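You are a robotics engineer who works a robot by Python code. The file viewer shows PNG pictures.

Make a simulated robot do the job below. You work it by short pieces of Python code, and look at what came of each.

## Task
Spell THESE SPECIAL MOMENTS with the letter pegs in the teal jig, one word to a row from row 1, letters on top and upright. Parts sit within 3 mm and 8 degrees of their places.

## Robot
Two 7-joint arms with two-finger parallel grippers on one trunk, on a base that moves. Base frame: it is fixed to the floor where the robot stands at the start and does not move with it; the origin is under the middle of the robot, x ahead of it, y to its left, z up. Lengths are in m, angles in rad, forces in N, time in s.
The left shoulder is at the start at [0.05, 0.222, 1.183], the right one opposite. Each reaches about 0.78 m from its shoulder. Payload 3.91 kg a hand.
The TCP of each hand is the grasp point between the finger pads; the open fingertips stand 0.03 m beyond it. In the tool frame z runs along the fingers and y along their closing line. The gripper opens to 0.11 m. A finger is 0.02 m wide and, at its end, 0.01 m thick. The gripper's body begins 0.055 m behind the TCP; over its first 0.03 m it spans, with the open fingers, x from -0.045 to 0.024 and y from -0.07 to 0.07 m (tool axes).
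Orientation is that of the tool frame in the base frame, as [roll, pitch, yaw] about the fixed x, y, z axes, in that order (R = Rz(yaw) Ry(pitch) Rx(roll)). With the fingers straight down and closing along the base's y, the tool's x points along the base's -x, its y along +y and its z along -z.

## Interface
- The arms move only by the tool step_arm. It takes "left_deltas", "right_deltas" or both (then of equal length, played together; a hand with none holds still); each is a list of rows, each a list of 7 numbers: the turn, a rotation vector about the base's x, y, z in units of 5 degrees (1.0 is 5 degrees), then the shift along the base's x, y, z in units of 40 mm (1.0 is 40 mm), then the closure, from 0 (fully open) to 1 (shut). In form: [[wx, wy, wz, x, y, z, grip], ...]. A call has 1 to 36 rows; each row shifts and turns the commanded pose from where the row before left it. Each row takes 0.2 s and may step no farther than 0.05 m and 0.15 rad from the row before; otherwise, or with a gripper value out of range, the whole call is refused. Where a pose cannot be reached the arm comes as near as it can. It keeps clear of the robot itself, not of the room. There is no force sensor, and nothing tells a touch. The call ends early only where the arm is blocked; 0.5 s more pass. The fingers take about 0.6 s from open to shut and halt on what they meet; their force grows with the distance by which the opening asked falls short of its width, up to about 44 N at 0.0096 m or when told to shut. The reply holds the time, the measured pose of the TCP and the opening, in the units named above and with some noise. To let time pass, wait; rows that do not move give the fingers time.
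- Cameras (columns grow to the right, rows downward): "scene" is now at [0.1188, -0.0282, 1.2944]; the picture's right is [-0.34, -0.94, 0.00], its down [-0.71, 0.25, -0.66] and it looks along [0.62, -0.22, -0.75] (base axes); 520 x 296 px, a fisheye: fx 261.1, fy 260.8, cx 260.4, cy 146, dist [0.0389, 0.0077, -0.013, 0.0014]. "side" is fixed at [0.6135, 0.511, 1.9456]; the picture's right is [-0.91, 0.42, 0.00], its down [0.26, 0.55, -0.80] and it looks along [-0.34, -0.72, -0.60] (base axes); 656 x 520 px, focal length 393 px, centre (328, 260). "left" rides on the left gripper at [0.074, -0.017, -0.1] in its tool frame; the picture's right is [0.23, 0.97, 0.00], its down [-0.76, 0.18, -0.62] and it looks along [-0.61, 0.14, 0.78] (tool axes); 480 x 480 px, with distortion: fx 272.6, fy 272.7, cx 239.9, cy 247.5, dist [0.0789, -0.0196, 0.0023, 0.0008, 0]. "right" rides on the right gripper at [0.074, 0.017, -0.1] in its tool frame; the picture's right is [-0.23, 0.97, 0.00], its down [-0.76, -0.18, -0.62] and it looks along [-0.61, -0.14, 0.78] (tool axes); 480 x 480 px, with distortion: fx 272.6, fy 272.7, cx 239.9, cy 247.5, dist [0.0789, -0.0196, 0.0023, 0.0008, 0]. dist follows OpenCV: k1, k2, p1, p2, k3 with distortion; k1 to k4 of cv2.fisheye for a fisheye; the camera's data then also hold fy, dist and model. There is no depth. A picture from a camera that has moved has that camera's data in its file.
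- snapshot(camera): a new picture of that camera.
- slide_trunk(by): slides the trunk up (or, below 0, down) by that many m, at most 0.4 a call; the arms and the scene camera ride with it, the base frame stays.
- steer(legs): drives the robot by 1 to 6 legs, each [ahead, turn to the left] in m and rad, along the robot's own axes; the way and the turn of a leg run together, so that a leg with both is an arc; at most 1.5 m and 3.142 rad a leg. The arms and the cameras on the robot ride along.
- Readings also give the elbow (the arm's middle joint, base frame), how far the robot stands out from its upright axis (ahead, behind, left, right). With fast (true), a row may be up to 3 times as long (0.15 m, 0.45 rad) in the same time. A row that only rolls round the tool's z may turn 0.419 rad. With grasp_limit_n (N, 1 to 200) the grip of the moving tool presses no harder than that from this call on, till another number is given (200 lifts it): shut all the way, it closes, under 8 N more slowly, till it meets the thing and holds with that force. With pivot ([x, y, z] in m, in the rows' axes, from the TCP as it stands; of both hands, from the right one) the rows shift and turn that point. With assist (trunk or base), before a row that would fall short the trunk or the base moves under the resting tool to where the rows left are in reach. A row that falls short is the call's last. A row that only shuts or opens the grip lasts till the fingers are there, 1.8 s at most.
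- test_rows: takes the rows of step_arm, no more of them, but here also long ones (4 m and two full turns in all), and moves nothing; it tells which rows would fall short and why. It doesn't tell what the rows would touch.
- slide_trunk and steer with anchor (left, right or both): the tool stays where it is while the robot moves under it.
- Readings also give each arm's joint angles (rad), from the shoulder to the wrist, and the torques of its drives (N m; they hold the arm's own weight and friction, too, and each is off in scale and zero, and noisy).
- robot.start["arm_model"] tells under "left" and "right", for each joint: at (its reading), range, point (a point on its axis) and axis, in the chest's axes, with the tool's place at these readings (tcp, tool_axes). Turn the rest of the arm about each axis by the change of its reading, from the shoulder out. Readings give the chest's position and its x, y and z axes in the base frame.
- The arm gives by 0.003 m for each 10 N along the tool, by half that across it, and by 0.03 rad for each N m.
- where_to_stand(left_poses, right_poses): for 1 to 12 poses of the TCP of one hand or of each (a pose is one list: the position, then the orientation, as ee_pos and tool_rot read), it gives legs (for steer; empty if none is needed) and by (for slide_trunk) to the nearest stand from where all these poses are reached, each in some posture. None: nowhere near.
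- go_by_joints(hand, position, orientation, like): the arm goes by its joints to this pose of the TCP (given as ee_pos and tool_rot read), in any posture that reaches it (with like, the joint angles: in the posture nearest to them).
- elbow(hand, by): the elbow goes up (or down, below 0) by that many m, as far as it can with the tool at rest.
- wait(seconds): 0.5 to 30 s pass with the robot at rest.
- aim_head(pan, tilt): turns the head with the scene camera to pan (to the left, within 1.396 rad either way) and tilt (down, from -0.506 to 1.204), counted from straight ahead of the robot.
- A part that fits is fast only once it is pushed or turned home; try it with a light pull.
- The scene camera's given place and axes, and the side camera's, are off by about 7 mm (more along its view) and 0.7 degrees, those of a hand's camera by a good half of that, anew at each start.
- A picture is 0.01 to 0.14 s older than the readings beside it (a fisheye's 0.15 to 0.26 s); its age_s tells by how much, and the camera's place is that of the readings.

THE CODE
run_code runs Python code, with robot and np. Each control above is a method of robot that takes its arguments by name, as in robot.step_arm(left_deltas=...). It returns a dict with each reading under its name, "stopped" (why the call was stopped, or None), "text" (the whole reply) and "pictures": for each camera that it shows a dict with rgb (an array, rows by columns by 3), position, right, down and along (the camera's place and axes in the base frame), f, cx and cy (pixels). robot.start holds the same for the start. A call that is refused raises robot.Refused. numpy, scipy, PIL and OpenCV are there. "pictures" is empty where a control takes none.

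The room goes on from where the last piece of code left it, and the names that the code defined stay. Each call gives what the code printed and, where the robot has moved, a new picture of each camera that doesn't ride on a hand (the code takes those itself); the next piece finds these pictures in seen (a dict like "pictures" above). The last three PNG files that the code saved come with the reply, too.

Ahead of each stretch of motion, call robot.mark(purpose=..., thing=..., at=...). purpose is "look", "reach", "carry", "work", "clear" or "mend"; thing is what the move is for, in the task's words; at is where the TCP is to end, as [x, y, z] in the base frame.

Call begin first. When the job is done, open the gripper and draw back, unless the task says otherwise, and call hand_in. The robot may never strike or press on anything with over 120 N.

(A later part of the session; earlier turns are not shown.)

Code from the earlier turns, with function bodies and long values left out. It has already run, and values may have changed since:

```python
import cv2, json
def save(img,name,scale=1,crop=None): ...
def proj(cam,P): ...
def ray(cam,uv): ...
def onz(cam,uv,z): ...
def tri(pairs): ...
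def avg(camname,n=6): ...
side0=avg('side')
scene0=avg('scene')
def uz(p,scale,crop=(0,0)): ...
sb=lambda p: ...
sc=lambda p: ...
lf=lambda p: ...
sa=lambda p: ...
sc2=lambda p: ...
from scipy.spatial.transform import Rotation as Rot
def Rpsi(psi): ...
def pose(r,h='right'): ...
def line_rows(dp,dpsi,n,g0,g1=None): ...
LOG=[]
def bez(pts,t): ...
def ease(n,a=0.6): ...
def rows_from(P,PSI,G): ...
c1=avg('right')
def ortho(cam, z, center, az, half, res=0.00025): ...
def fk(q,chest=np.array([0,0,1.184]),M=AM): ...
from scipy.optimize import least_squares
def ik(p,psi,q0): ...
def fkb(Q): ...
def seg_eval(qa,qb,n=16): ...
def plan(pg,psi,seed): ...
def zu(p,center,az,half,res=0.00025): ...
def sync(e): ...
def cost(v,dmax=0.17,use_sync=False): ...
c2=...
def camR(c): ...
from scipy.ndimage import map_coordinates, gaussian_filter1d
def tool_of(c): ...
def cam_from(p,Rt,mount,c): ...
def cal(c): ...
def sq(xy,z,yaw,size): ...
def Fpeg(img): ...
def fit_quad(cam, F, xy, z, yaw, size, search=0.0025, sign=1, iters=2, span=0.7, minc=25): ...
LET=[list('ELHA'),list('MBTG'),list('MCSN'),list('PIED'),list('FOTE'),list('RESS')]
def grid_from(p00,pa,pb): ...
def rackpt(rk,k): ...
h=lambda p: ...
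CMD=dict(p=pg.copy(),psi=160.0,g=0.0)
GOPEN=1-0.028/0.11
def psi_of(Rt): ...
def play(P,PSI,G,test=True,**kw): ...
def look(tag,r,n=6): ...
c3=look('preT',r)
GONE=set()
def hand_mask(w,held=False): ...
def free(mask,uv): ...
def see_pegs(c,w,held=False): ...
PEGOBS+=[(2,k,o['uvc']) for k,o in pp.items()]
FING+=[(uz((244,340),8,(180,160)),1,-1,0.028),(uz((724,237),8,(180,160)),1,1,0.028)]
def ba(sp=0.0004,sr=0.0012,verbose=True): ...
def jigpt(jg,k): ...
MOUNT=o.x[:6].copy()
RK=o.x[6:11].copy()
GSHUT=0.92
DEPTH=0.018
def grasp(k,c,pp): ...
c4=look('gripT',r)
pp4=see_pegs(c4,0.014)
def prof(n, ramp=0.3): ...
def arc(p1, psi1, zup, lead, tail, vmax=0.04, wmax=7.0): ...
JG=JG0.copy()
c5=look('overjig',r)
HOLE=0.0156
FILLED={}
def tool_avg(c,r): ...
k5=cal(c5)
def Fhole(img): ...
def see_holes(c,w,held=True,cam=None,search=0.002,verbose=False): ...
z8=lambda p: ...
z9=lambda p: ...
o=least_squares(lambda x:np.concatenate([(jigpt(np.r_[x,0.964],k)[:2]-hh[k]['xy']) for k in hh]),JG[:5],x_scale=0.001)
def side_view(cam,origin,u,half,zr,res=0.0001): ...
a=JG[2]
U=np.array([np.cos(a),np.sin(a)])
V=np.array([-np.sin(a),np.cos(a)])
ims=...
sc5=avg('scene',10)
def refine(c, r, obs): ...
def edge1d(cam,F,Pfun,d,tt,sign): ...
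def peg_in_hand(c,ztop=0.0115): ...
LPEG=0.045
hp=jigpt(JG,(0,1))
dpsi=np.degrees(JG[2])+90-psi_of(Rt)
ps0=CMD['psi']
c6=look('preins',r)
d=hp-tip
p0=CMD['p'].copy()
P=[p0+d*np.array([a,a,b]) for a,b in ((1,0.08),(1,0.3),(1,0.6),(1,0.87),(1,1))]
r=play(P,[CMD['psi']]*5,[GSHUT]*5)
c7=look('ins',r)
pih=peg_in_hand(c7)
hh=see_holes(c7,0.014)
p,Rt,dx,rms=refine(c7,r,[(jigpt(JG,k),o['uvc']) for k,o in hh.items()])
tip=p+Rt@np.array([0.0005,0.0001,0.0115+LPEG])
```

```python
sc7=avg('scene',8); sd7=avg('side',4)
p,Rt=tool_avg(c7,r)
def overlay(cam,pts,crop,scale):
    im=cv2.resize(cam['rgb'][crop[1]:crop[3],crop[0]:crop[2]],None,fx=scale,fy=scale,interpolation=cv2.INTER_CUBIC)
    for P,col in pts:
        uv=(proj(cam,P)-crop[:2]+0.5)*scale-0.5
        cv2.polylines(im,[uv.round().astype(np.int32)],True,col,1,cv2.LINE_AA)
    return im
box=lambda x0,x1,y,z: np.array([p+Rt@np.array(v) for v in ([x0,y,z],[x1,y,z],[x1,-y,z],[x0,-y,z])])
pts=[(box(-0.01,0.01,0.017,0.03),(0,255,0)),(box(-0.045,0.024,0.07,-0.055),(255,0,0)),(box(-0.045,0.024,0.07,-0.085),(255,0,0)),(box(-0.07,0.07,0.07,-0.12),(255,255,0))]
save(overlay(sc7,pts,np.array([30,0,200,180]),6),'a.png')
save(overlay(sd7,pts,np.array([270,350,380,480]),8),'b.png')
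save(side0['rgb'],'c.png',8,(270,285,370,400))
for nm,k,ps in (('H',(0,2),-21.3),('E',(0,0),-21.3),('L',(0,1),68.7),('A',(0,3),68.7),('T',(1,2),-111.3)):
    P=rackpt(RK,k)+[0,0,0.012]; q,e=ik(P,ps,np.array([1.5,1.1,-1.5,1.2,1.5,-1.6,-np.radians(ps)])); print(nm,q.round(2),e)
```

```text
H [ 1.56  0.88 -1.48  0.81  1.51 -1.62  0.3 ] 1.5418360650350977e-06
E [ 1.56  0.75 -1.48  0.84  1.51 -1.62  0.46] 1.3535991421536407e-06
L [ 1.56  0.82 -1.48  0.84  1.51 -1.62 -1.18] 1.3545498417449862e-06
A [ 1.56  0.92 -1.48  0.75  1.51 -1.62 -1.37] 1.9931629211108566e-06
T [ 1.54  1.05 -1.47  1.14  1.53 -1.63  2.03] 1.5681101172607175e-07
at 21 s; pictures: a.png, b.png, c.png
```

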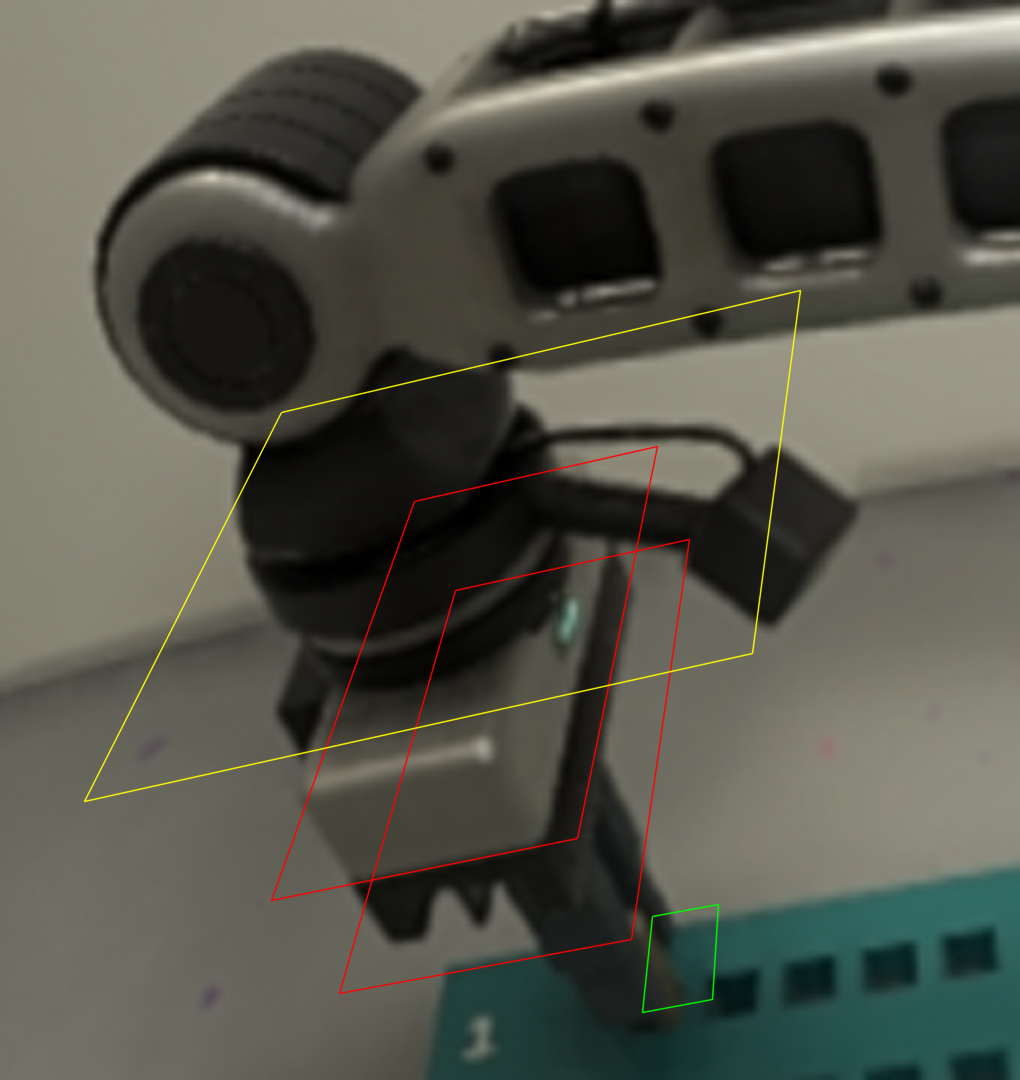

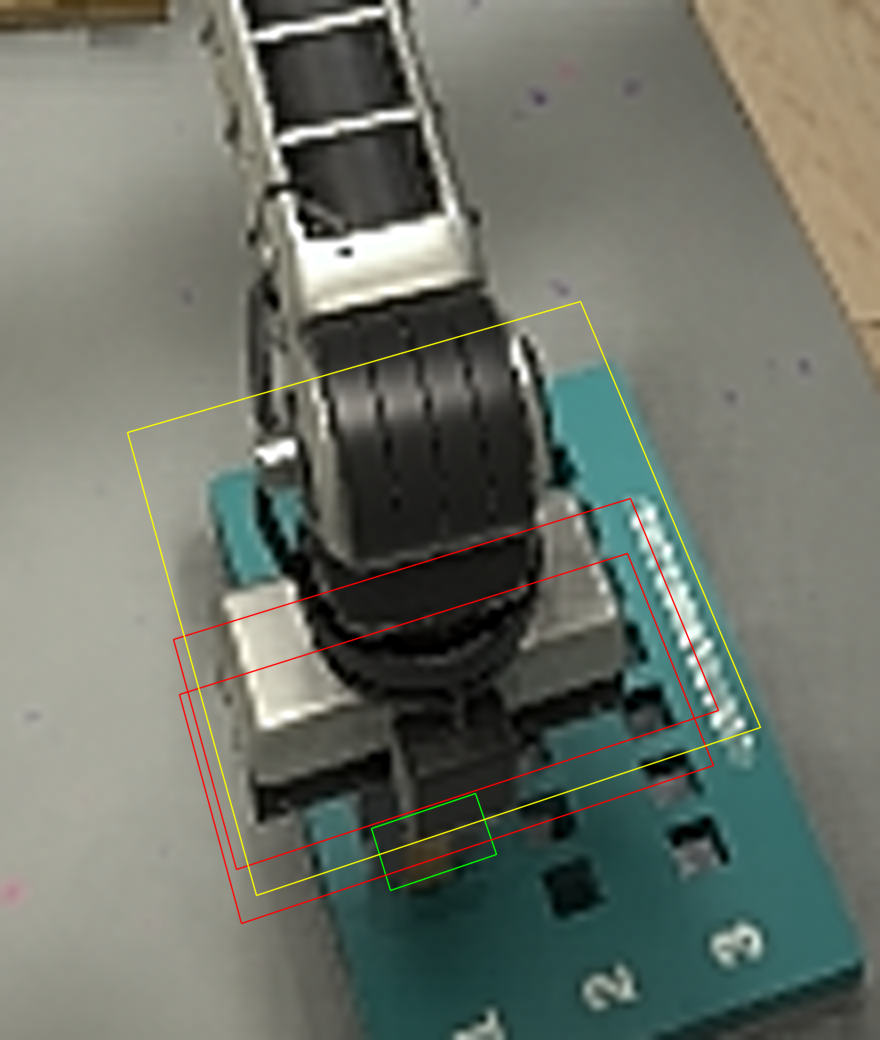

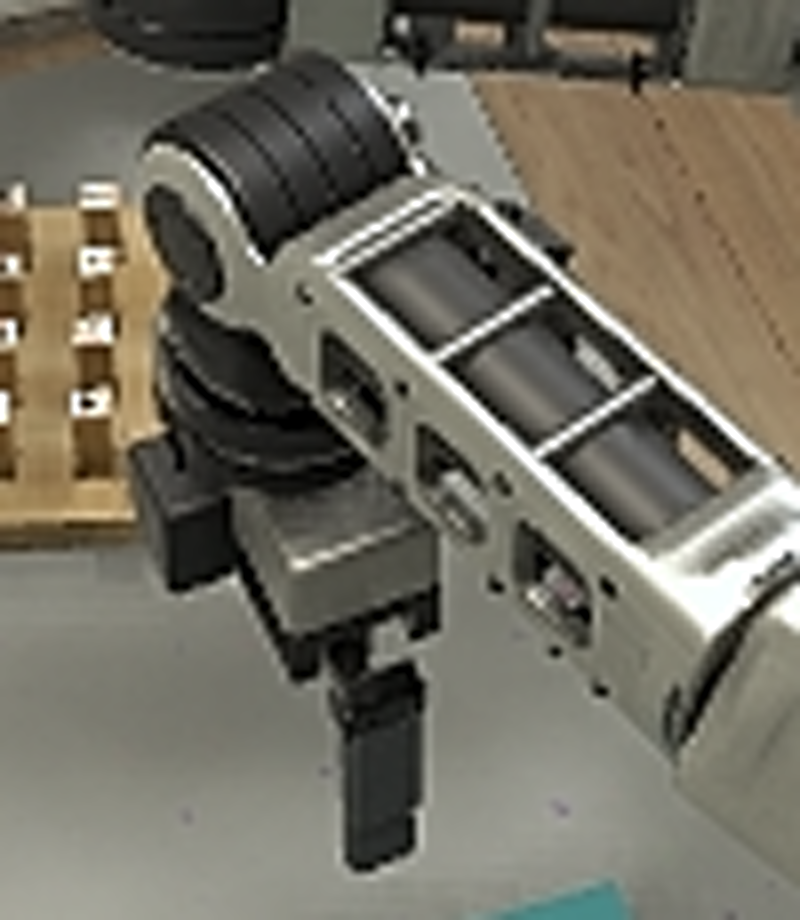

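```python
RA=np.degrees(RK[2]); JA=np.degrees(JG[2])
# azimuth of each letter's "up" in the rack
UP={(0,0):90,(0,2):-90,(0,3):0,(1,0):-90,(1,2):180,(2,0):-90,(2,1):0,(2,2):-90,(2,3):90,(3,0):-90,(3,1):0,(3,2):0,(4,1):90,(4,2):90,(4,3):-90,(5,1):-90,(5,2):0,(5,3):0}
def release(hk,k):
    L_=LET[k[0]][k[1]]
    robot.mark(purpose='clear',thing='letter peg %s in row %d'%(L_,hk[0]+1),at=CMD['p'].tolist())
    r=play([CMD['p']],[CMD['psi']],[GOPEN],test=False); FILLED[hk]=k; return r
def reach(k,psi):
    tp=rackpt(RK,k); L_=LET[k[0]][k[1]]
    robot.mark(purpose='reach',thing='letter peg '+L_,at=[tp[0],tp[1],RK[4]+0.012])
    P,PSI=arc([tp[0],tp[1],RK[4]+0.03+0.011],psi,1.058,2,0)
    return play(P,PSI,[GOPEN]*len(P))
def rack_look(k,r,show=True):
    c=look('pre'+LET[k[0]][k[1]],r); pp=see_pegs(c,0.028)
    p,Rt,dx,rms=refine(c,r,[(rackpt(RK,kk),o['uvc']) for kk,o in pp.items()]) if pp else (*tool_avg(c,r),np.zeros(6),0)
    cam=cam_from(p,Rt,MOUNT,c)
    tgt=onz(cam,pp[k]['uvc'],RK[4])[0] if k in pp else rackpt(RK,k)
    print(' pegs',{kk:LET[kk[0]][kk[1]] for kk in pp},'fit',(dx*1000).round(2),'rms',round(rms,2),'target-grid',((tgt-rackpt(RK,k))*1000).round(2),'target in tool',(Rt.T@(tgt-p)*1000).round(2),'psi',round(psi_of(Rt),2))
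    return dict(c=c,pp=pp,p=p,Rt=Rt,tgt=tgt,cam=cam,r=r)
release((0,1),(4,2))
r=reach((0,2),RA)
RL=rack_look((0,2),r)
save(RL['c']['rgb'],'a.png',2)
save(ortho(RL['cam'],RK[4],rackpt(RK,(0.5,1.5)),RA,(0.08,0.05),0.0002),'b.png')
```

```text
preH t 26.1 tool [ 0.5411 -0.4811  1.0345] err mm [ 0.9  -1.18 -0.8 ] rot err mrad [ 2.  -0.1  4.4] read [-0.8  0.5  0.9] w 0.028 q [1.632, 0.878, -1.529, 0.801, 1.539, -1.662, 0.288]
 pegs {(0, 0): 'E', (0, 1): 'L', (1, 0): 'M', (1, 1): 'B', (1, 2): 'T', (1, 3): 'G'} fit [-1.69 -0.31  0.93  0.02  0.09 -0.52] rms 0.06 target-grid [0. 0. 0.] target in tool [-0.7   1.49 41.57] psi -21.11
at 26 s; pictures: scene, side, a.png, b.png
```

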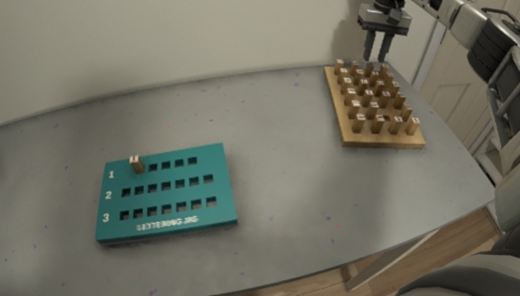

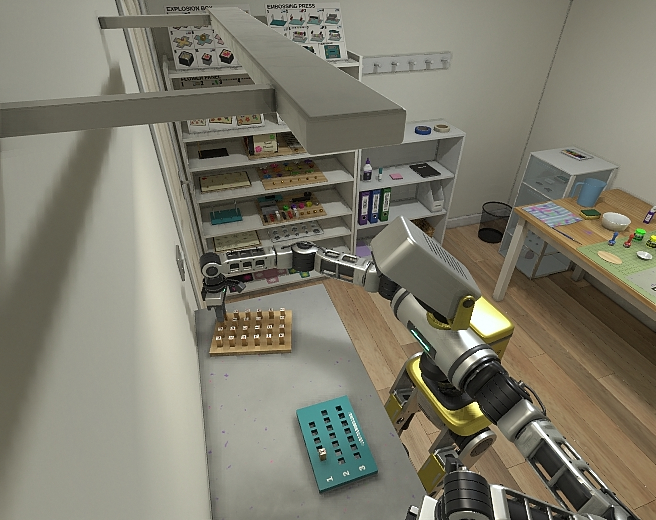

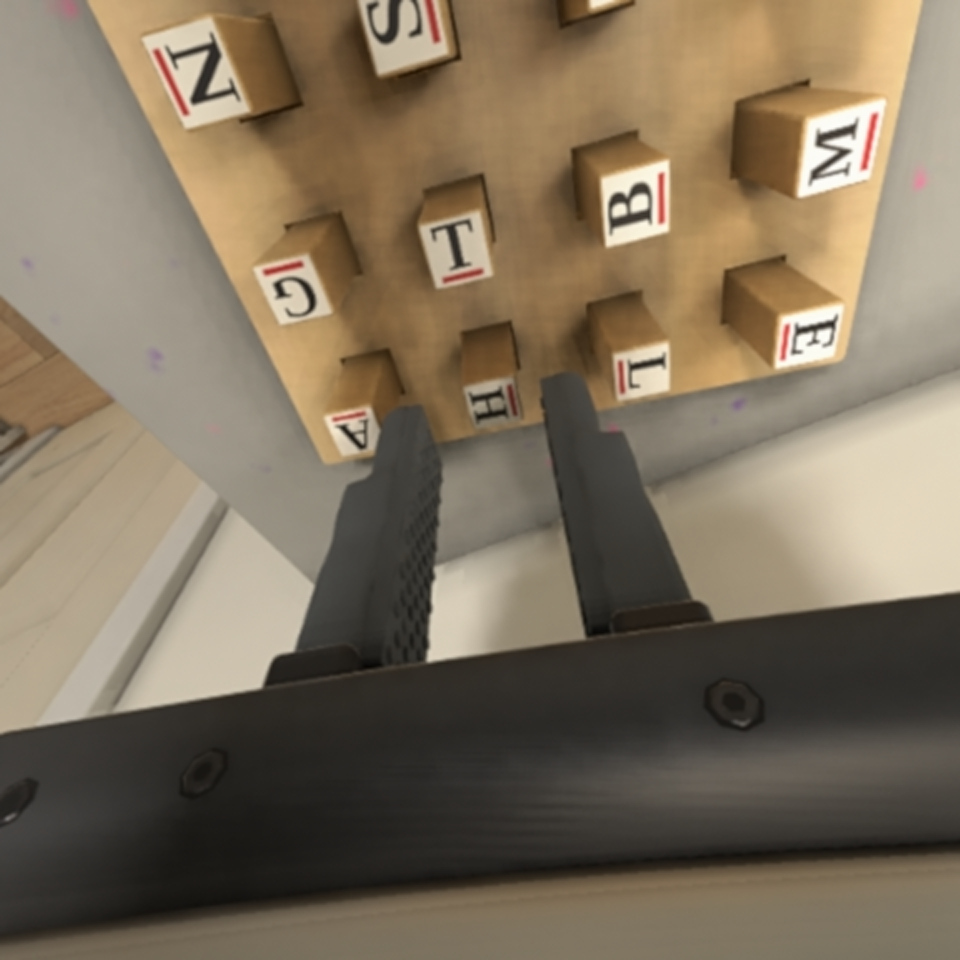

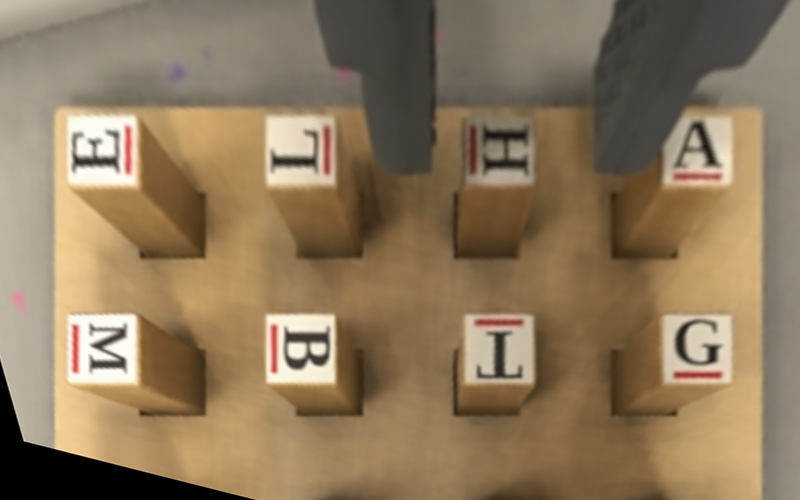

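```python
UP[(0,1)]=90
JOFF=[np.array([0.0017,-0.0009,-0.0003])]
def grip(k,RL):
    d=RL['tgt']+[0,0,0.03-DEPTH]-RL['p']; p0=CMD['p'].copy(); ps0=CMD['psi']
    dpsi=(RA-psi_of(RL['Rt'])+45)%90-45
    P=[p0+d*np.array([a,a,b]) for a,b in ((0.8,0.3),(1,0.75),(1,1),(1,1),(1,1))]
    r=play(P,[ps0+dpsi]*5,[CMD['g']]*4+[GSHUT])
    c=robot.snapshot(camera='right')['pictures']['right']; p,Rt=tool_avg(c,r)
    zt=0.5*(p[2]-RK[4])+0.5*(0.03-DEPTH)
    print(' grip w',r['right_width'],'ztop',round(zt*1000,2),'t',r['t'])
    assert 0.0125<r['right_width']<0.0155,'odd width'
    GONE.add(k); return zt
def carry(k,hk,psi,zt,off=None):
    hp=jigpt(JG,hk); L_=LET[k[0]][k[1]]
    off=np.mean(JOFF[-3:],0) if off is None else off
    robot.mark(purpose='carry',thing='letter peg %s to row %d'%(L_,hk[0]+1),at=[hp[0],hp[1],1.0075])
    P,PSI=arc(hp+[0,0,0.005+zt+LPEG]-off,psi,1.074,3,2)
    return play(P,PSI,[GSHUT]*len(P))
def jig_look(hk,r,zt,keep=True,use='xb'):
    c=look('over%s'%(hk,),r); pih=peg_in_hand(c,zt); hh=see_holes(c,0.014,search=0.003)
    p,Rt,dx,rms=refine(c,r,[(jigpt(JG,k),o['uvc']) for k,o in hh.items()])
    tip=p+Rt@np.array([pih[use],0.0001,zt+LPEG]); d=jigpt(JG,hk)-tip
    if keep: JOFF.append(p-CMD['p'])
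    print(' holes',len(hh),'fit',(dx*1000).round(2),'rms',round(rms,2),'peg',{k:(round(v*1000,2) if k!='con' else v) for k,v in pih.items()},'hole-tip',(d*1000).round(2),'psi',round(psi_of(Rt),2),'off',((p-CMD['p'])*1000).round(2))
    return dict(c=c,hh=hh,p=p,Rt=Rt,d=d,pih=pih,rms=rms,cam=cam_from(p,Rt,MOUNT,c),r=r)
zt=grip((0,2),RL)
r=carry((0,2),(0,2),JA+90,zt)
JL=jig_look((0,2),r,zt)
save(JL['c']['rgb'],'a.png',2); save(JL['c']['rgb'],'b.png',6,(185,130,305,290))
```

```text
grip w 0.0138 ztop 11.99 t 27.5
over(0, 2) t 32.9 tool [0.4149 0.0442 1.0265] err mm [ 0.14 -1.78  0.2 ] rot err mrad [ 2.5 -0.5 -4.6] read [ 0.3  0.4 -1.2] w 0.0138 q [1.649, 0.113, -1.55, 1.515, 1.648, -1.602, -0.052]
 holes 11 fit [ 0.98  0.18 -0.1  -0.49  0.09  1.  ] rms 0.07 peg {'xb': np.float64(0.59), 'xt': np.float64(-0.12), 'yl': np.float64(-0.0), 'con': (37, 19, 51)} hole-tip [ 0.6   0.9  -4.81] psi 83.43 off [ 1.26 -1.39 -0.49]
at 33 s; pictures: scene, side, a.png, b.png
```

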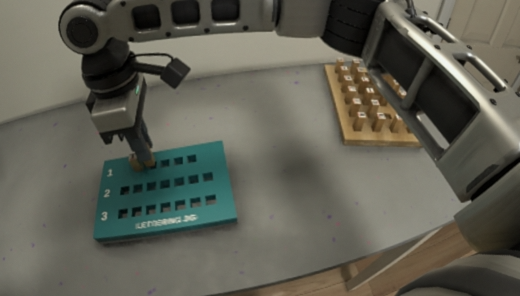

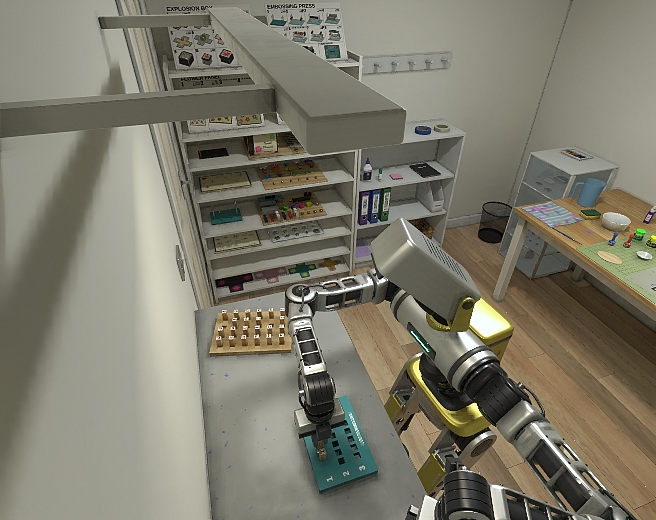

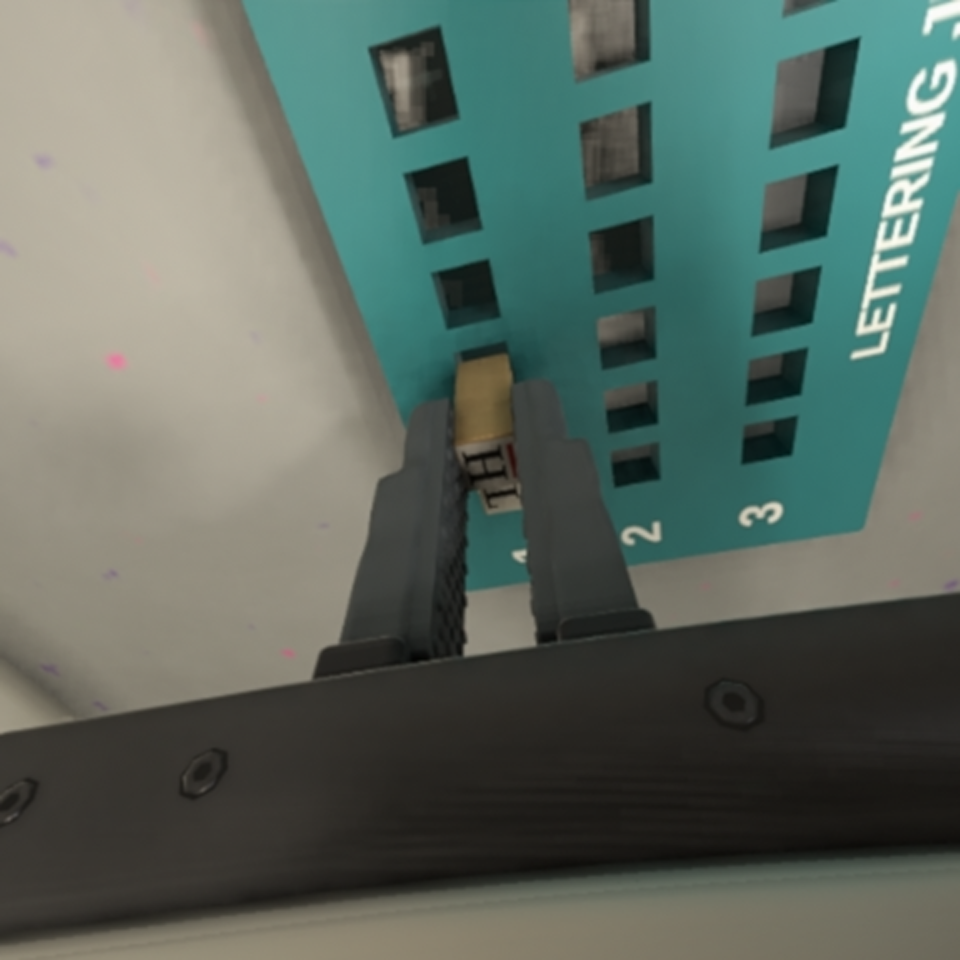

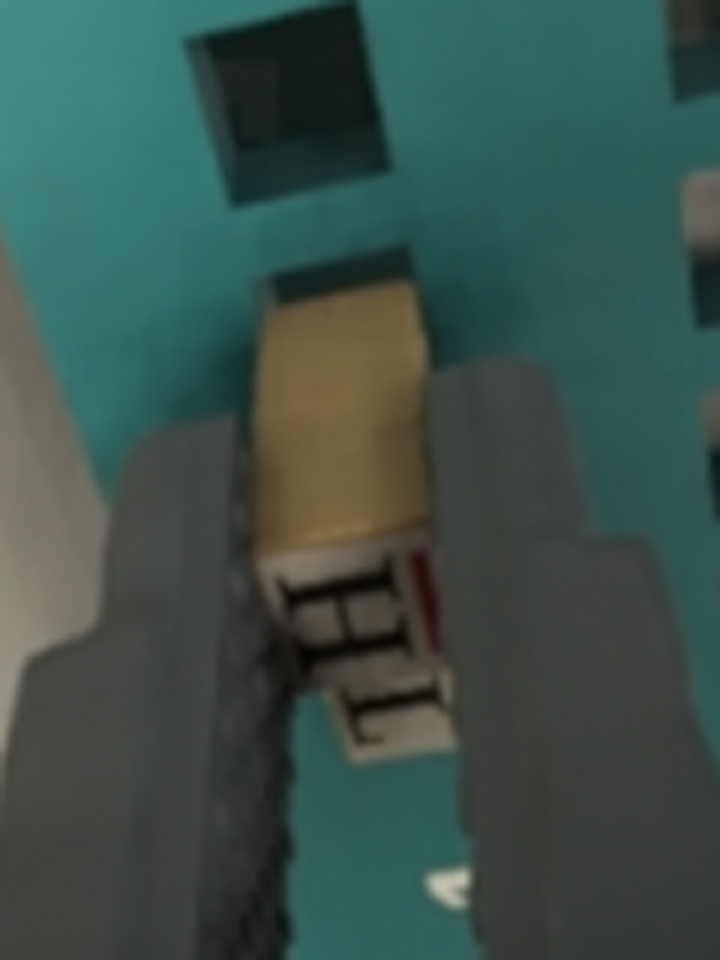

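```python
def insert(hk,JL,zt):
    assert np.abs(JL['d'][:2]).max()<0.003 and -0.009<JL['d'][2]<-0.002 and JL['rms']<0.3,'not lined up'
    d=JL['d'].copy(); d[2]-=0.0138; p0=CMD['p'].copy(); dpsi=(JA-psi_of(JL['Rt'])+45)%90-45
    P=[p0+d*np.array([a,a,b]) for a,b in ((1,0.08),(1,0.3),(1,0.6),(1,0.87),(1,1))]
    r=play(P,[CMD['psi']+dpsi]*5,[GSHUT]*5,test=False)
    c=avg('right',4); LOG.append(('in%s'%(hk,),r,c)); pih=peg_in_hand(c,zt); p,Rt=tool_avg(c,r)
    top=p[2]-zt; slip=pih['xt']-JL['pih']['xt']
    print(' in: peg top z',round(top,4),'above cmd mm',round((p[2]-CMD['p'][2])*1000,2),'slip',round(slip*1000,2),'q6 torque',r['right_joint torques'][5],'t',r['t'])
    assert top<0.9985 and abs(slip)<0.0007,'not seated'
    return c
c=insert((0,2),JL,zt)
release((0,2),(0,2))
r=reach((3,2),RA+90)
RL=rack_look((3,2),r)
save(c['rgb'],'b.png',4,(185,130,305,290)); save(RL['c']['rgb'],'a.png',2)
a=RK[2]; UA=np.array([np.cos(a),np.sin(a)]); UB=np.array([-np.sin(a),np.cos(a)])
save(side_view(RL['cam'],rackpt(RK,(4,2))[:2]+UB*HOLE/2,UA,0.015,(0.93,0.97)),'c.png',2)
```

```text
in: peg top z 0.9963 above cmd mm 0.57 slip -0.0 q6 torque 0.88 t 34.2
preE t 38.7 tool [ 0.4279 -0.4373  1.0353] err mm [-1.34 -0.59 -0.01] rot err mrad [ 1.5 -2.7 -1. ] read [ 0.9  0.5 -0.5] w 0.028 q [1.595, 1.3, -1.477, 1.6, 1.581, -1.686, -0.895]
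 pegs {(0, 1): 'L', (1, 2): 'T', (1, 3): 'G', (2, 3): 'N', (3, 0): 'P', (3, 1): 'I', (3, 2): 'E', (3, 3): 'D', (4, 3): 'E', (5, 0): 'R', (5, 1): 'E', (5, 2): 'S', (5, 3): 'S'} fit [ 0.03 -0.44  0.56  0.36 -0.72 -1.35] rms 0.11 target-grid [ 0.08 -0.06  0.  ] target in tool [-0.9 -0.6 41.3] psi 68.55
at 39 s; pictures: scene, side, b.png, a.png, c.png
```

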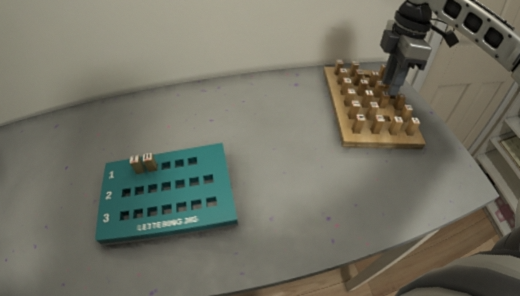

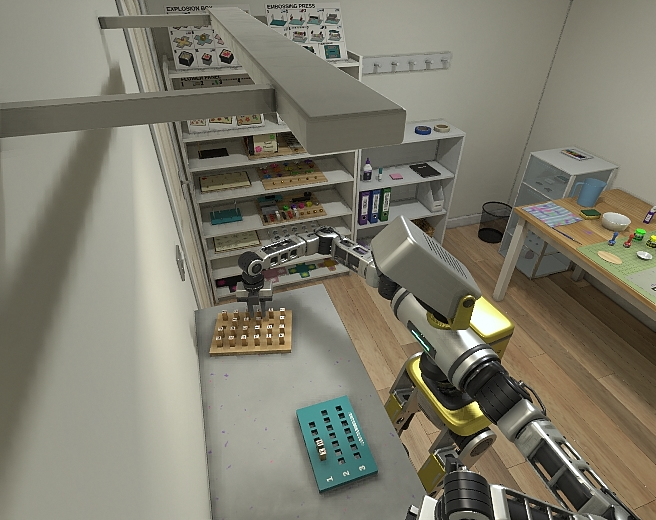

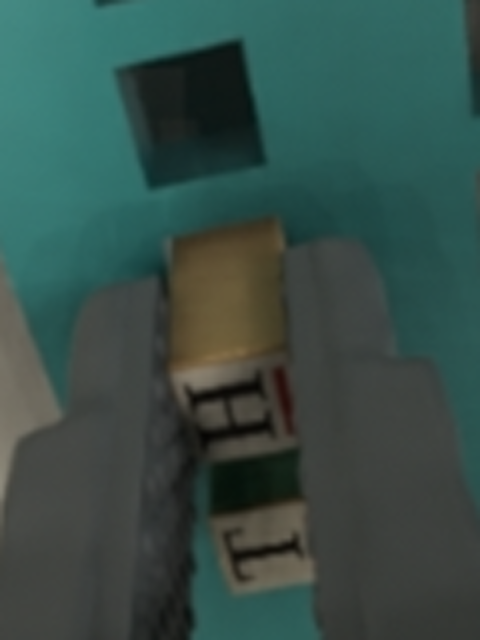

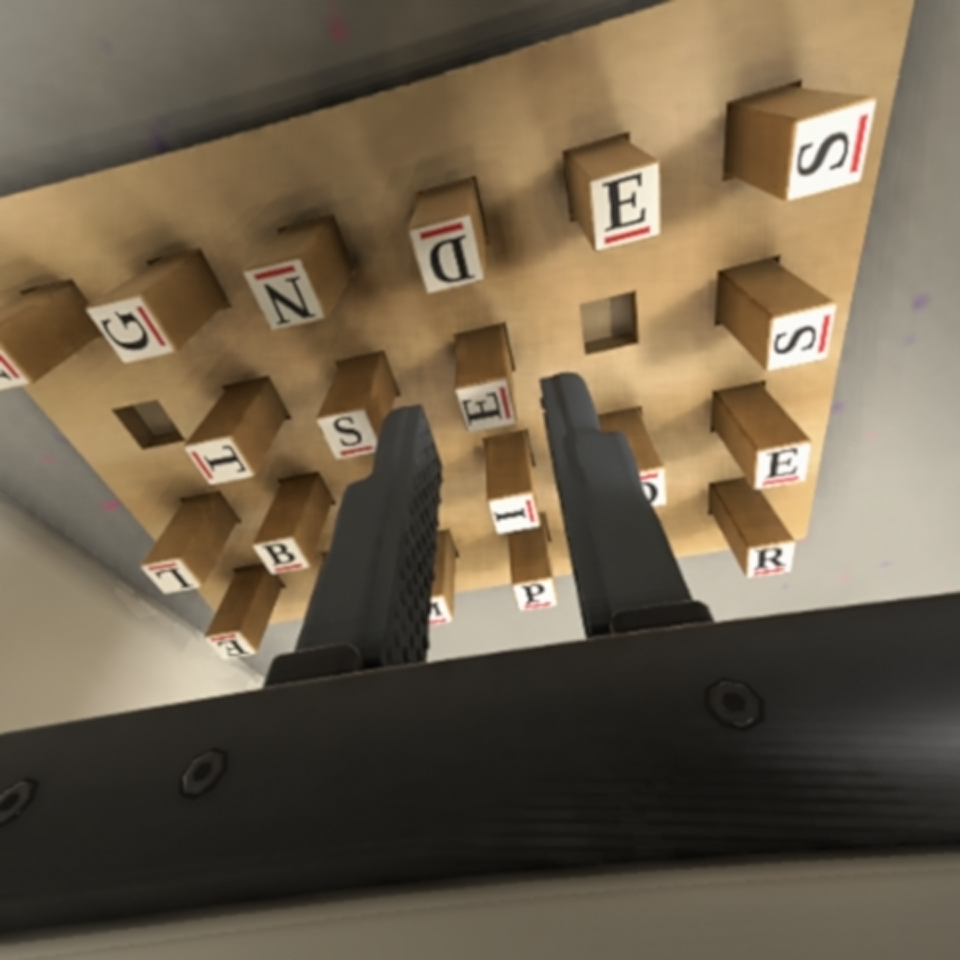

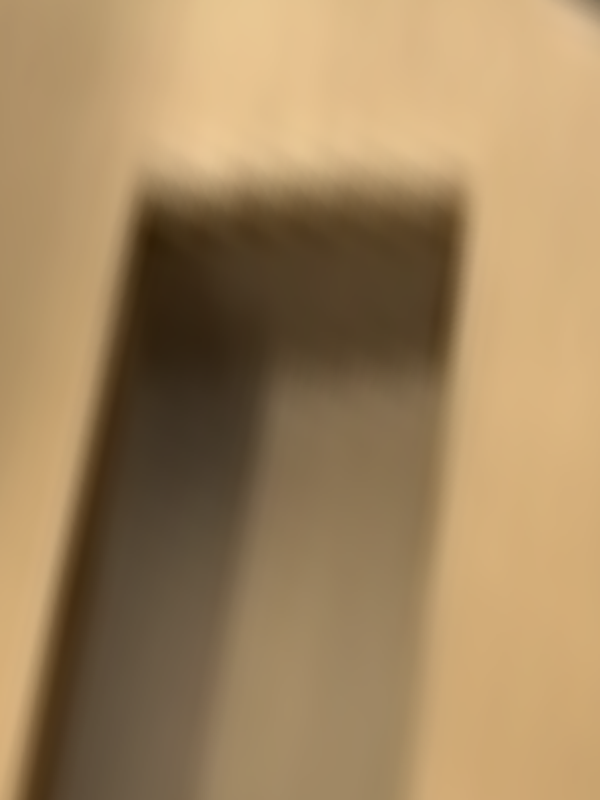

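```python
ALL=[]  # (camera, readings, pegs seen, holes seen)
def stash(c,r,pp=None,hh=None): ALL.append((c,r,{k:o['uvc'] for k,o in (pp or {}).items()},{k:o['uvc'] for k,o in (hh or {}).items()}))
ALL.append((c1,LOG[0][1],{k:uv for vi,k,uv in PEGOBS if vi==0},{})); ALL.append((c2,LOG[1][1],{k:uv for vi,k,uv in PEGOBS if vi==1},{})); ALL.append((c3,LOG[2][1],{k:uv for vi,k,uv in PEGOBS if vi==2},{}))
stash(c4,LOG[3][1],pp4)
for tag,r_,c_ in LOG[4:]:
    if tag.startswith('pre') and tag!='preins': stash(c_,r_,pp=see_pegs(c_,0.028))
    else: stash(c_,r_,hh=see_holes(c_,0.014,search=0.003))
def ba2(sp=0.00045,sr=0.0011):
    TP=[tool_avg(c,r) for c,r,_,_ in ALL]; nv=len(ALL)
    from scipy.sparse import lil_matrix
    def f(x):
        m=x[:6]; rk=x[6:11]; fg=x[11:14]; jg=x[14:20]; dv=x[20:].reshape(nv,6); res=[]
        for i,(c,r,pv,hv) in enumerate(ALL):
            cam=cam_from(TP[i][0]+dv[i,:3],Rot.from_rotvec(dv[i,3:]).as_matrix()@TP[i][1],m,c)
            P=[rackpt(rk,k) for k in pv]+[jigpt(jg,k) for k in hv]
            if P: res+=list(((proj(cam,P)-np.array(list(pv.values())+list(hv.values())))/0.12).ravel())
            res+=list(dv[i,:3]/sp)+list(dv[i,3:]/sr)
        ct=cam_from(np.zeros(3),np.eye(3),m,c1)
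        for uv,sx,sy,w in FING: res+=list((proj(ct,[sx*fg[0],sy*(w/2+fg[2]),fg[1]])[0]-uv)/0.3)
        res+=[(fg[0]-0.01)/0.001,(fg[1]-0.03)/0.0007,fg[2]/0.002]+list(m[:2]/0.004)+[m[2]/0.01]+list(m[3:]/0.007)
        return np.array(res)
    x0=np.r_[MOUNT,RK,0.0095,0.03,0.001,JG,np.zeros(6*nv)]
    o=least_squares(f,x0,x_scale=0.001,loss='soft_l1',f_scale=2,max_nfev=15)
    C=np.linalg.inv(o.jac.T@o.jac); sd=np.sqrt(np.diag(C))
    print('mount',o.x[:6]*1000,'+-',(sd[:6]*1000).round(1)); print('rack',o.x[6:11].round(5).tolist(),np.degrees(o.x[8]),'+-',(sd[6:11]*1000).round(2)); print('fing',o.x[11:14]*1000)
    print('jig',o.x[14:20].round(5).tolist(),np.degrees(o.x[16]),'+-',(sd[14:20]*1000).round(2)); print('rack top - jig top',(o.x[10]-o.x[19])*1000,'+-',np.sqrt(C[10,10]+C[19,19]-2*C[10,19])*1000)
    print('dv',(o.x[20:].reshape(nv,6)*1000).round(2))
    return o
o=ba2()
print([(t,r_['right_joint torques']) for t,r_,_ in LOG])
```

```text
mount [-2.1838 -3.131   8.8537 -6.4578  0.2069 -1.3405] +- [0.2 0.2 0.8 0.6 0.6 1.4]
rack [0.45549, -0.42515, -0.37129, 0.03998, 0.9932] -21.273097319556232 +- [0.24 0.27 1.44 0.16 0.94]
fing [ 9.6576 29.8208  1.1701]
jig [0.37109, 0.027, -0.112, 0.0231, 0.04221, 0.96426] -6.417096668032833 +- [0.33 0.45 1.49 0.21 0.38 1.62]
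rack top - jig top 28.938713114403324 +- 1.558932317870882
dv [[ 0.59  0.06 -0.17 -0.01 -0.19  1.19]
 [ 0.23  0.06  0.44  0.02 -0.06  0.21]
 [-0.24  0.33 -0.81 -0.11 -0.04 -0.39]
 [-0.26  0.13  0.6   0.04 -0.06 -0.19]
 [-0.35 -0.01 -0.09 -0.02 -0.04 -0.16]
 [-0.05  0.28 -0.1   0.05 -0.14  0.18]
 [ 0.73 -0.14 -0.29 -0.11 -0.1   0.21]
 [-0.73 -0.23  0.32  0.03  0.05 -0.16]
 [ 0.09  0.28  0.28 -0.11  0.04  0.19]
 [-0.01 -0.46  0.12  0.12 -0.01 -0.09]
 [ 0.19 -0.48 -0.07  0.24 -0.15 -0.88]]
[('look1', [12.62, 0.21, -4.89, -1.52, -0.1, -0.14, -0.1]), ('look2', [6.89, 0.6, 5.42, -0.91, -0.1, 0.17, -0.05]), ('preT', [7.05, 0.76, 5.45, -1.03, -0.23, 0.12, -0.04]), ('gripT', [7.01, 1.4, 5.42, -0.83, -0.21, -0.04, -0.05]), ('overjig', [12.56, 0.96, 5.27, -1.4, -0.19, 0.03, -0.11]), ('preins', [12.56, 1.07, 5.4, -1.14, -0.14, -0.02, -0.08]), ('ins', [10.0, -0.46, 4.18, -0.5, -0.02, 1.21, 0.01]), ('preH', [12.93, 0.44, 3.84, -0.44, -0.21, 0.09, 0.0]), ('over(0, 2)', [12.43, 1.26, 5.35, -0.88, -0.22, 0.07, -0.02]), ('in(0, 2)', [11.79, 0.48, 5.62, -1.11, -0.12, 0.88, -0.09]), ('preE', [8.42, 0.82, 5.33, -0.63, -0.23, 0.03, 0.0])]
at 39 s; pictures: none, as the robot has not moved
```

```python
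MOUNT=o.x[:6].copy(); RK=o.x[6:11].copy(); JG=o.x[14:20].copy(); RA=np.degrees(RK[2]); JA=np.degrees(JG[2]); LPEG=0.0435
JOFF=[np.array([0.0004,-0.0008,-0.0003])]
RL=rack_look((3,2),r); LOG.pop()
zt=grip((3,2),RL)
r=carry((3,2),(0,3),JA+90,zt)
JL=jig_look((0,3),r,zt); stash(JL['c'],r,hh=JL['hh'])
c=insert((0,3),JL,zt); rin=LOG[-1][1]
def seat(c,r):
    hh=see_holes(c,0.014,search=0.003); p,Rt,dx,rms=refine(c,r,[(jigpt(JG,k),o['uvc']) for k,o in hh.items()])
    cam=cam_from(p,Rt,MOUNT,c); return p,cam,hh
pA,camA,hA=seat(c,rin)
robot.mark(purpose='work',thing='press letter peg E home',at=(CMD['p']-[0,0,0.004]).tolist())
r=play([CMD['p']-[0,0,0.002],CMD['p']-[0,0,0.004]],[CMD['psi']]*2,[GSHUT]*2,test=False)
cB=look('press',r); pB,camB,hB=seat(cB,r)
print(pA,pB,(pB-pA)*1000,peg_in_hand(c,zt),peg_in_hand(cB,zt),rin['right_joint torques'],r['right_joint torques'])
save(np.hstack([c['rgb'][130:290,185:305],cB['rgb'][130:290,185:305]]),'a.png',5)
```

```text
preE t 38.7 tool [ 0.4279 -0.4373  1.0353] err mm [-1.34 -0.59 -0.01] rot err mrad [ 1.5 -2.7 -1. ] read [ 0.9  0.5 -0.5] w 0.028 q [1.595, 1.3, -1.477, 1.6, 1.581, -1.686, -0.895]
 pegs {(0, 1): 'L', (1, 2): 'T', (1, 3): 'G', (2, 3): 'N', (3, 1): 'I', (3, 2): 'E', (3, 3): 'D', (4, 3): 'E', (5, 0): 'R', (5, 1): 'E', (5, 2): 'S', (5, 3): 'S'} fit [ 0.18 -0.49 -0.08  0.53 -0.45 -1.  ] rms 0.11 target-grid [ 0.09 -0.05  0.  ] target in tool [-1.21 -0.67 41.78] psi 68.57
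 grip w 0.0139 ztop 12.14 t 40.2
over(0, 3) t 44.6 tool [0.4103 0.0216 1.0258] err mm [-2.3  -1.45  0.59] rot err mrad [ 0.3  1.2 -1.3] read [ 0.3 -0.  -0.6] w 0.0139 q [1.648, 0.192, -1.553, 1.599, 1.648, -1.602, -0.049]
 holes 11 fit [ 0.39 -0.37 -0.72 -0.71 -0.39 -0.47] rms 0.05 peg {'xb': np.float64(1.11), 'xt': np.float64(0.22), 'yl': np.float64(-0.33), 'con': (46, 24, 46)} hole-tip [ 2.46  2.12 -4.87] psi 83.54 off [-1.78 -1.84 -0.43]
 in: peg top z 0.9956 above cmd mm 1.21 slip -0.02 q6 torque 0.92 t 45.9
press t 46.5 tool [0.4127 0.0236 1.0069] err mm [-2.38 -1.64  4.39] rot err mrad [-2.5 -0.2 -1.2] read [-0.6  0.1 -0.4] w 0.0139 q [1.614, 0.18, -1.574, 1.583, 1.613, -1.58, -0.056]
[0.4138 0.0234 1.007 ] [0.4137 0.0234 1.0065] [-0.1038 -0.0175 -0.5538] {'xb': np.float64(-0.0029973253802509925), 'xt': np.float64(0.00019770879123760457), 'yl': np.float64(-0.0014070061356712088), 'con': (33, 23, 39)} {'xb': np.float64(-0.0030786447554539383), 'xt': np.float64(0.00021544139402220047), 'yl': np.float64(-0.001394002303015619), 'con': (27, 23, 41)} [12.1, 0.01, 5.7, -1.0, -0.23, 0.92, -0.07] [9.72, 0.1, 4.34, -0.9, -0.33, 1.29, -0.04]
at 47 s; pictures: scene, side, a.png
```

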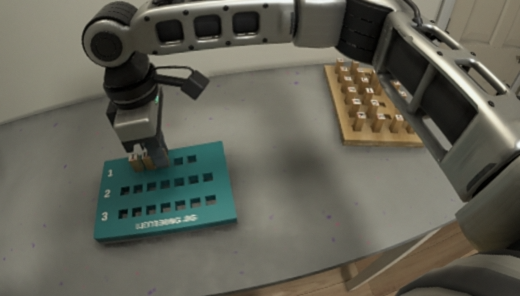

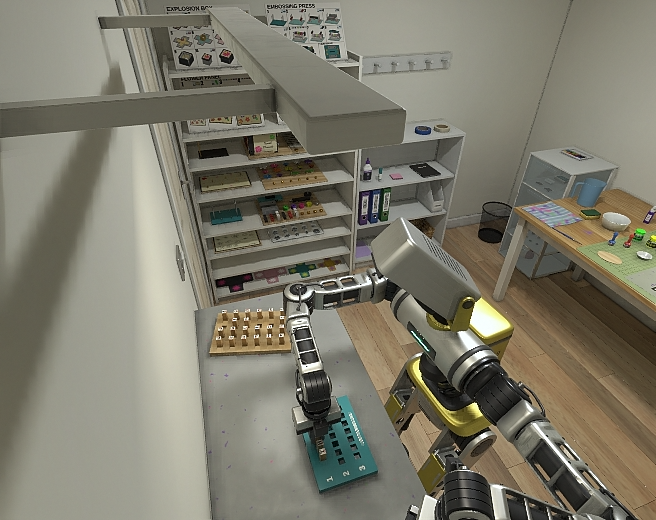

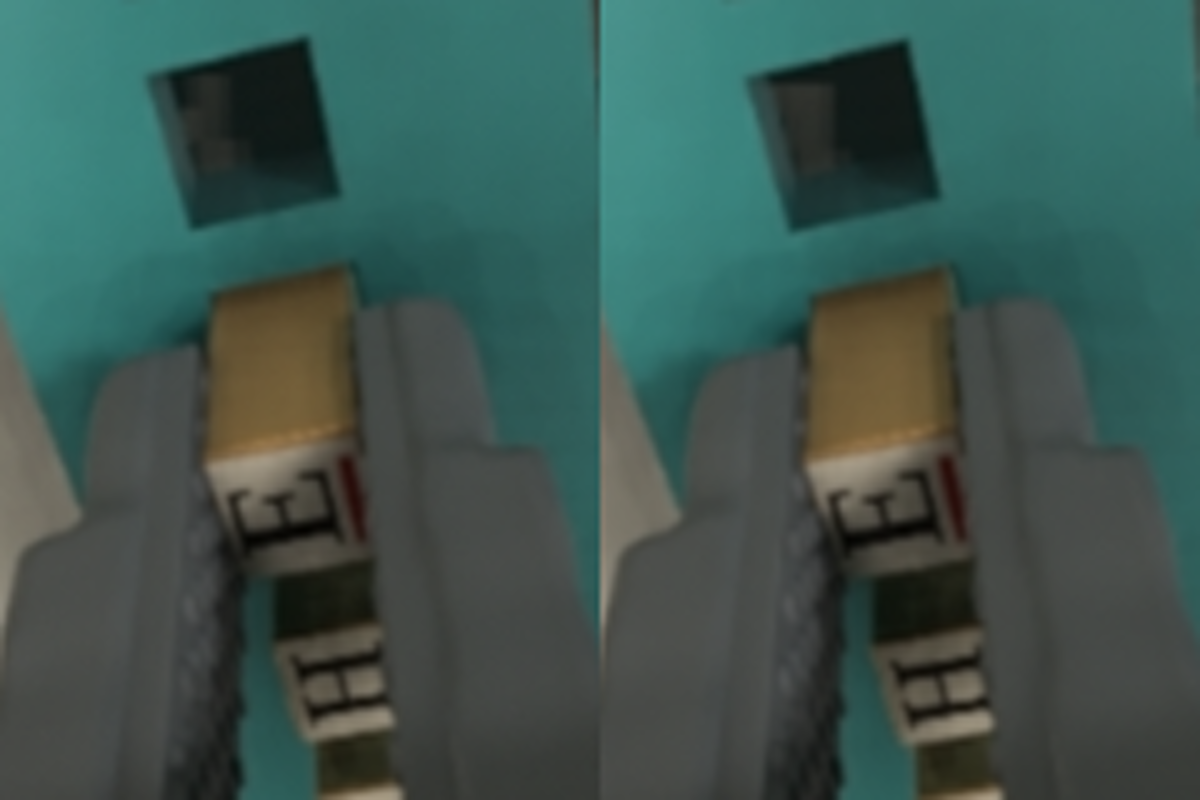

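```python
robot.mark(purpose='clear',thing='letter peg E in row 1',at=(CMD['p']+[0,0,0.004]).tolist())
play([CMD['p']+[0,0,0.004]]*2,[CMD['psi']]*2,[GSHUT,GOPEN],test=False); FILLED[(0,3)]=(3,2)
def psi_for(k): return (RA+UP[k]+90+150)%360-150
def to_jig(k,hk,psi_r=None,psi_j=None,keep=True):
    global RL,JL,zt,r
    r=reach(k,psi_for(k) if psi_r is None else psi_r)
    RL=rack_look(k,r); stash(RL['c'],r,pp=RL['pp']); roff=RL['p']-CMD['p']; print(' rack off',(roff*1000).round(2))
    assert np.abs((RL['tgt']-RL['p'])[:2]).max()<0.005
    zt=grip(k,RL)
    r=carry(k,hk,JA+90 if psi_j is None else psi_j,zt,off=0.5*roff+0.5*JOFF[-1])
    JL=jig_look(hk,r,zt,keep); stash(JL['c'],r,hh=JL['hh'])
def sheet(ims,name):
    save(np.hstack([cv2.resize(i,None,fx=600/i.shape[0],fy=600/i.shape[0],interpolation=cv2.INTER_CUBIC) for i in ims]),name)
to_jig((5,2),(0,4))
c=insert((0,4),JL,zt)
sheet([RL['c']['rgb'][:340,60:420],JL['c']['rgb'][:340,160:440],c['rgb'][130:310,185:305]],'a.png')
# can the wrist turn the other way for the two far pegs that need the camera away from the wall?
for hk in ((0,5),(1,6)):
    print(hk,ik(jigpt(JG,hk)+[0,0,0.045],JA-90,np.array([1.6,0.3,-1.55,1.6,1.6,-1.6,2.8])))
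```

```text
preS t 51.0 tool [ 0.3531 -0.4069  1.0355] err mm [-2.02  0.63  1.3 ] rot err mrad [-2.   4.2  3. ] read [ 1.2  1.1 -1.8] w 0.0281 q [1.593, 1.499, -1.459, 1.967, 1.625, -1.696, -0.731]
 pegs {(1, 1): 'B', (2, 0): 'M', (2, 1): 'C', (2, 2): 'S', (3, 3): 'D', (4, 3): 'E', (5, 1): 'E', (5, 2): 'S', (5, 3): 'S'} fit [ 0.82  0.27 -0.19  0.25  0.86 -1.57] rms 0.08 target-grid [-0.04 -0.06  0.  ] target in tool [ 1.09 -1.23 41.2 ] psi 68.84
 rack off [-0.59  1.44  0.21]
 grip w 0.0138 ztop 11.93 t 52.4
over(0, 4) t 56.6 tool [0.4109 0.0003 1.0252] err mm [-0.7   0.78  0.35] rot err mrad [-2.6  2.3 -2.9] read [-0.7  0.2  0.2] w 0.0138 q [1.625, 0.262, -1.538, 1.66, 1.628, -1.614, -0.056]
 holes 12 fit [-0.03 -0.97  0.21  0.24 -0.15 -0.54] rms 0.06 peg {'xb': np.float64(-1.04), 'xt': np.float64(-1.54), 'yl': np.float64(-0.44), 'con': (38, 18, 54)} hole-tip [ 0.02 -1.05 -5.79] psi 83.4 off [-1.1  -0.09  0.68]
 in: peg top z 0.9943 above cmd mm 0.97 slip 0.01 q6 torque -0.06 t 57.8
(0, 5) (array([ 1.9725,  0.2684, -1.993 ,  1.7333,  1.9251, -1.2241,  3.002 ]), np.float64(6.364655343973042e-06))
(1, 6) (array([ 2.2475,  0.2143, -2.2462,  1.9493,  2.1236, -0.9491,  3.002 ]), np.float64(6.320952865394288e-06))
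at 58 s; pictures: scene, side, a.png
```

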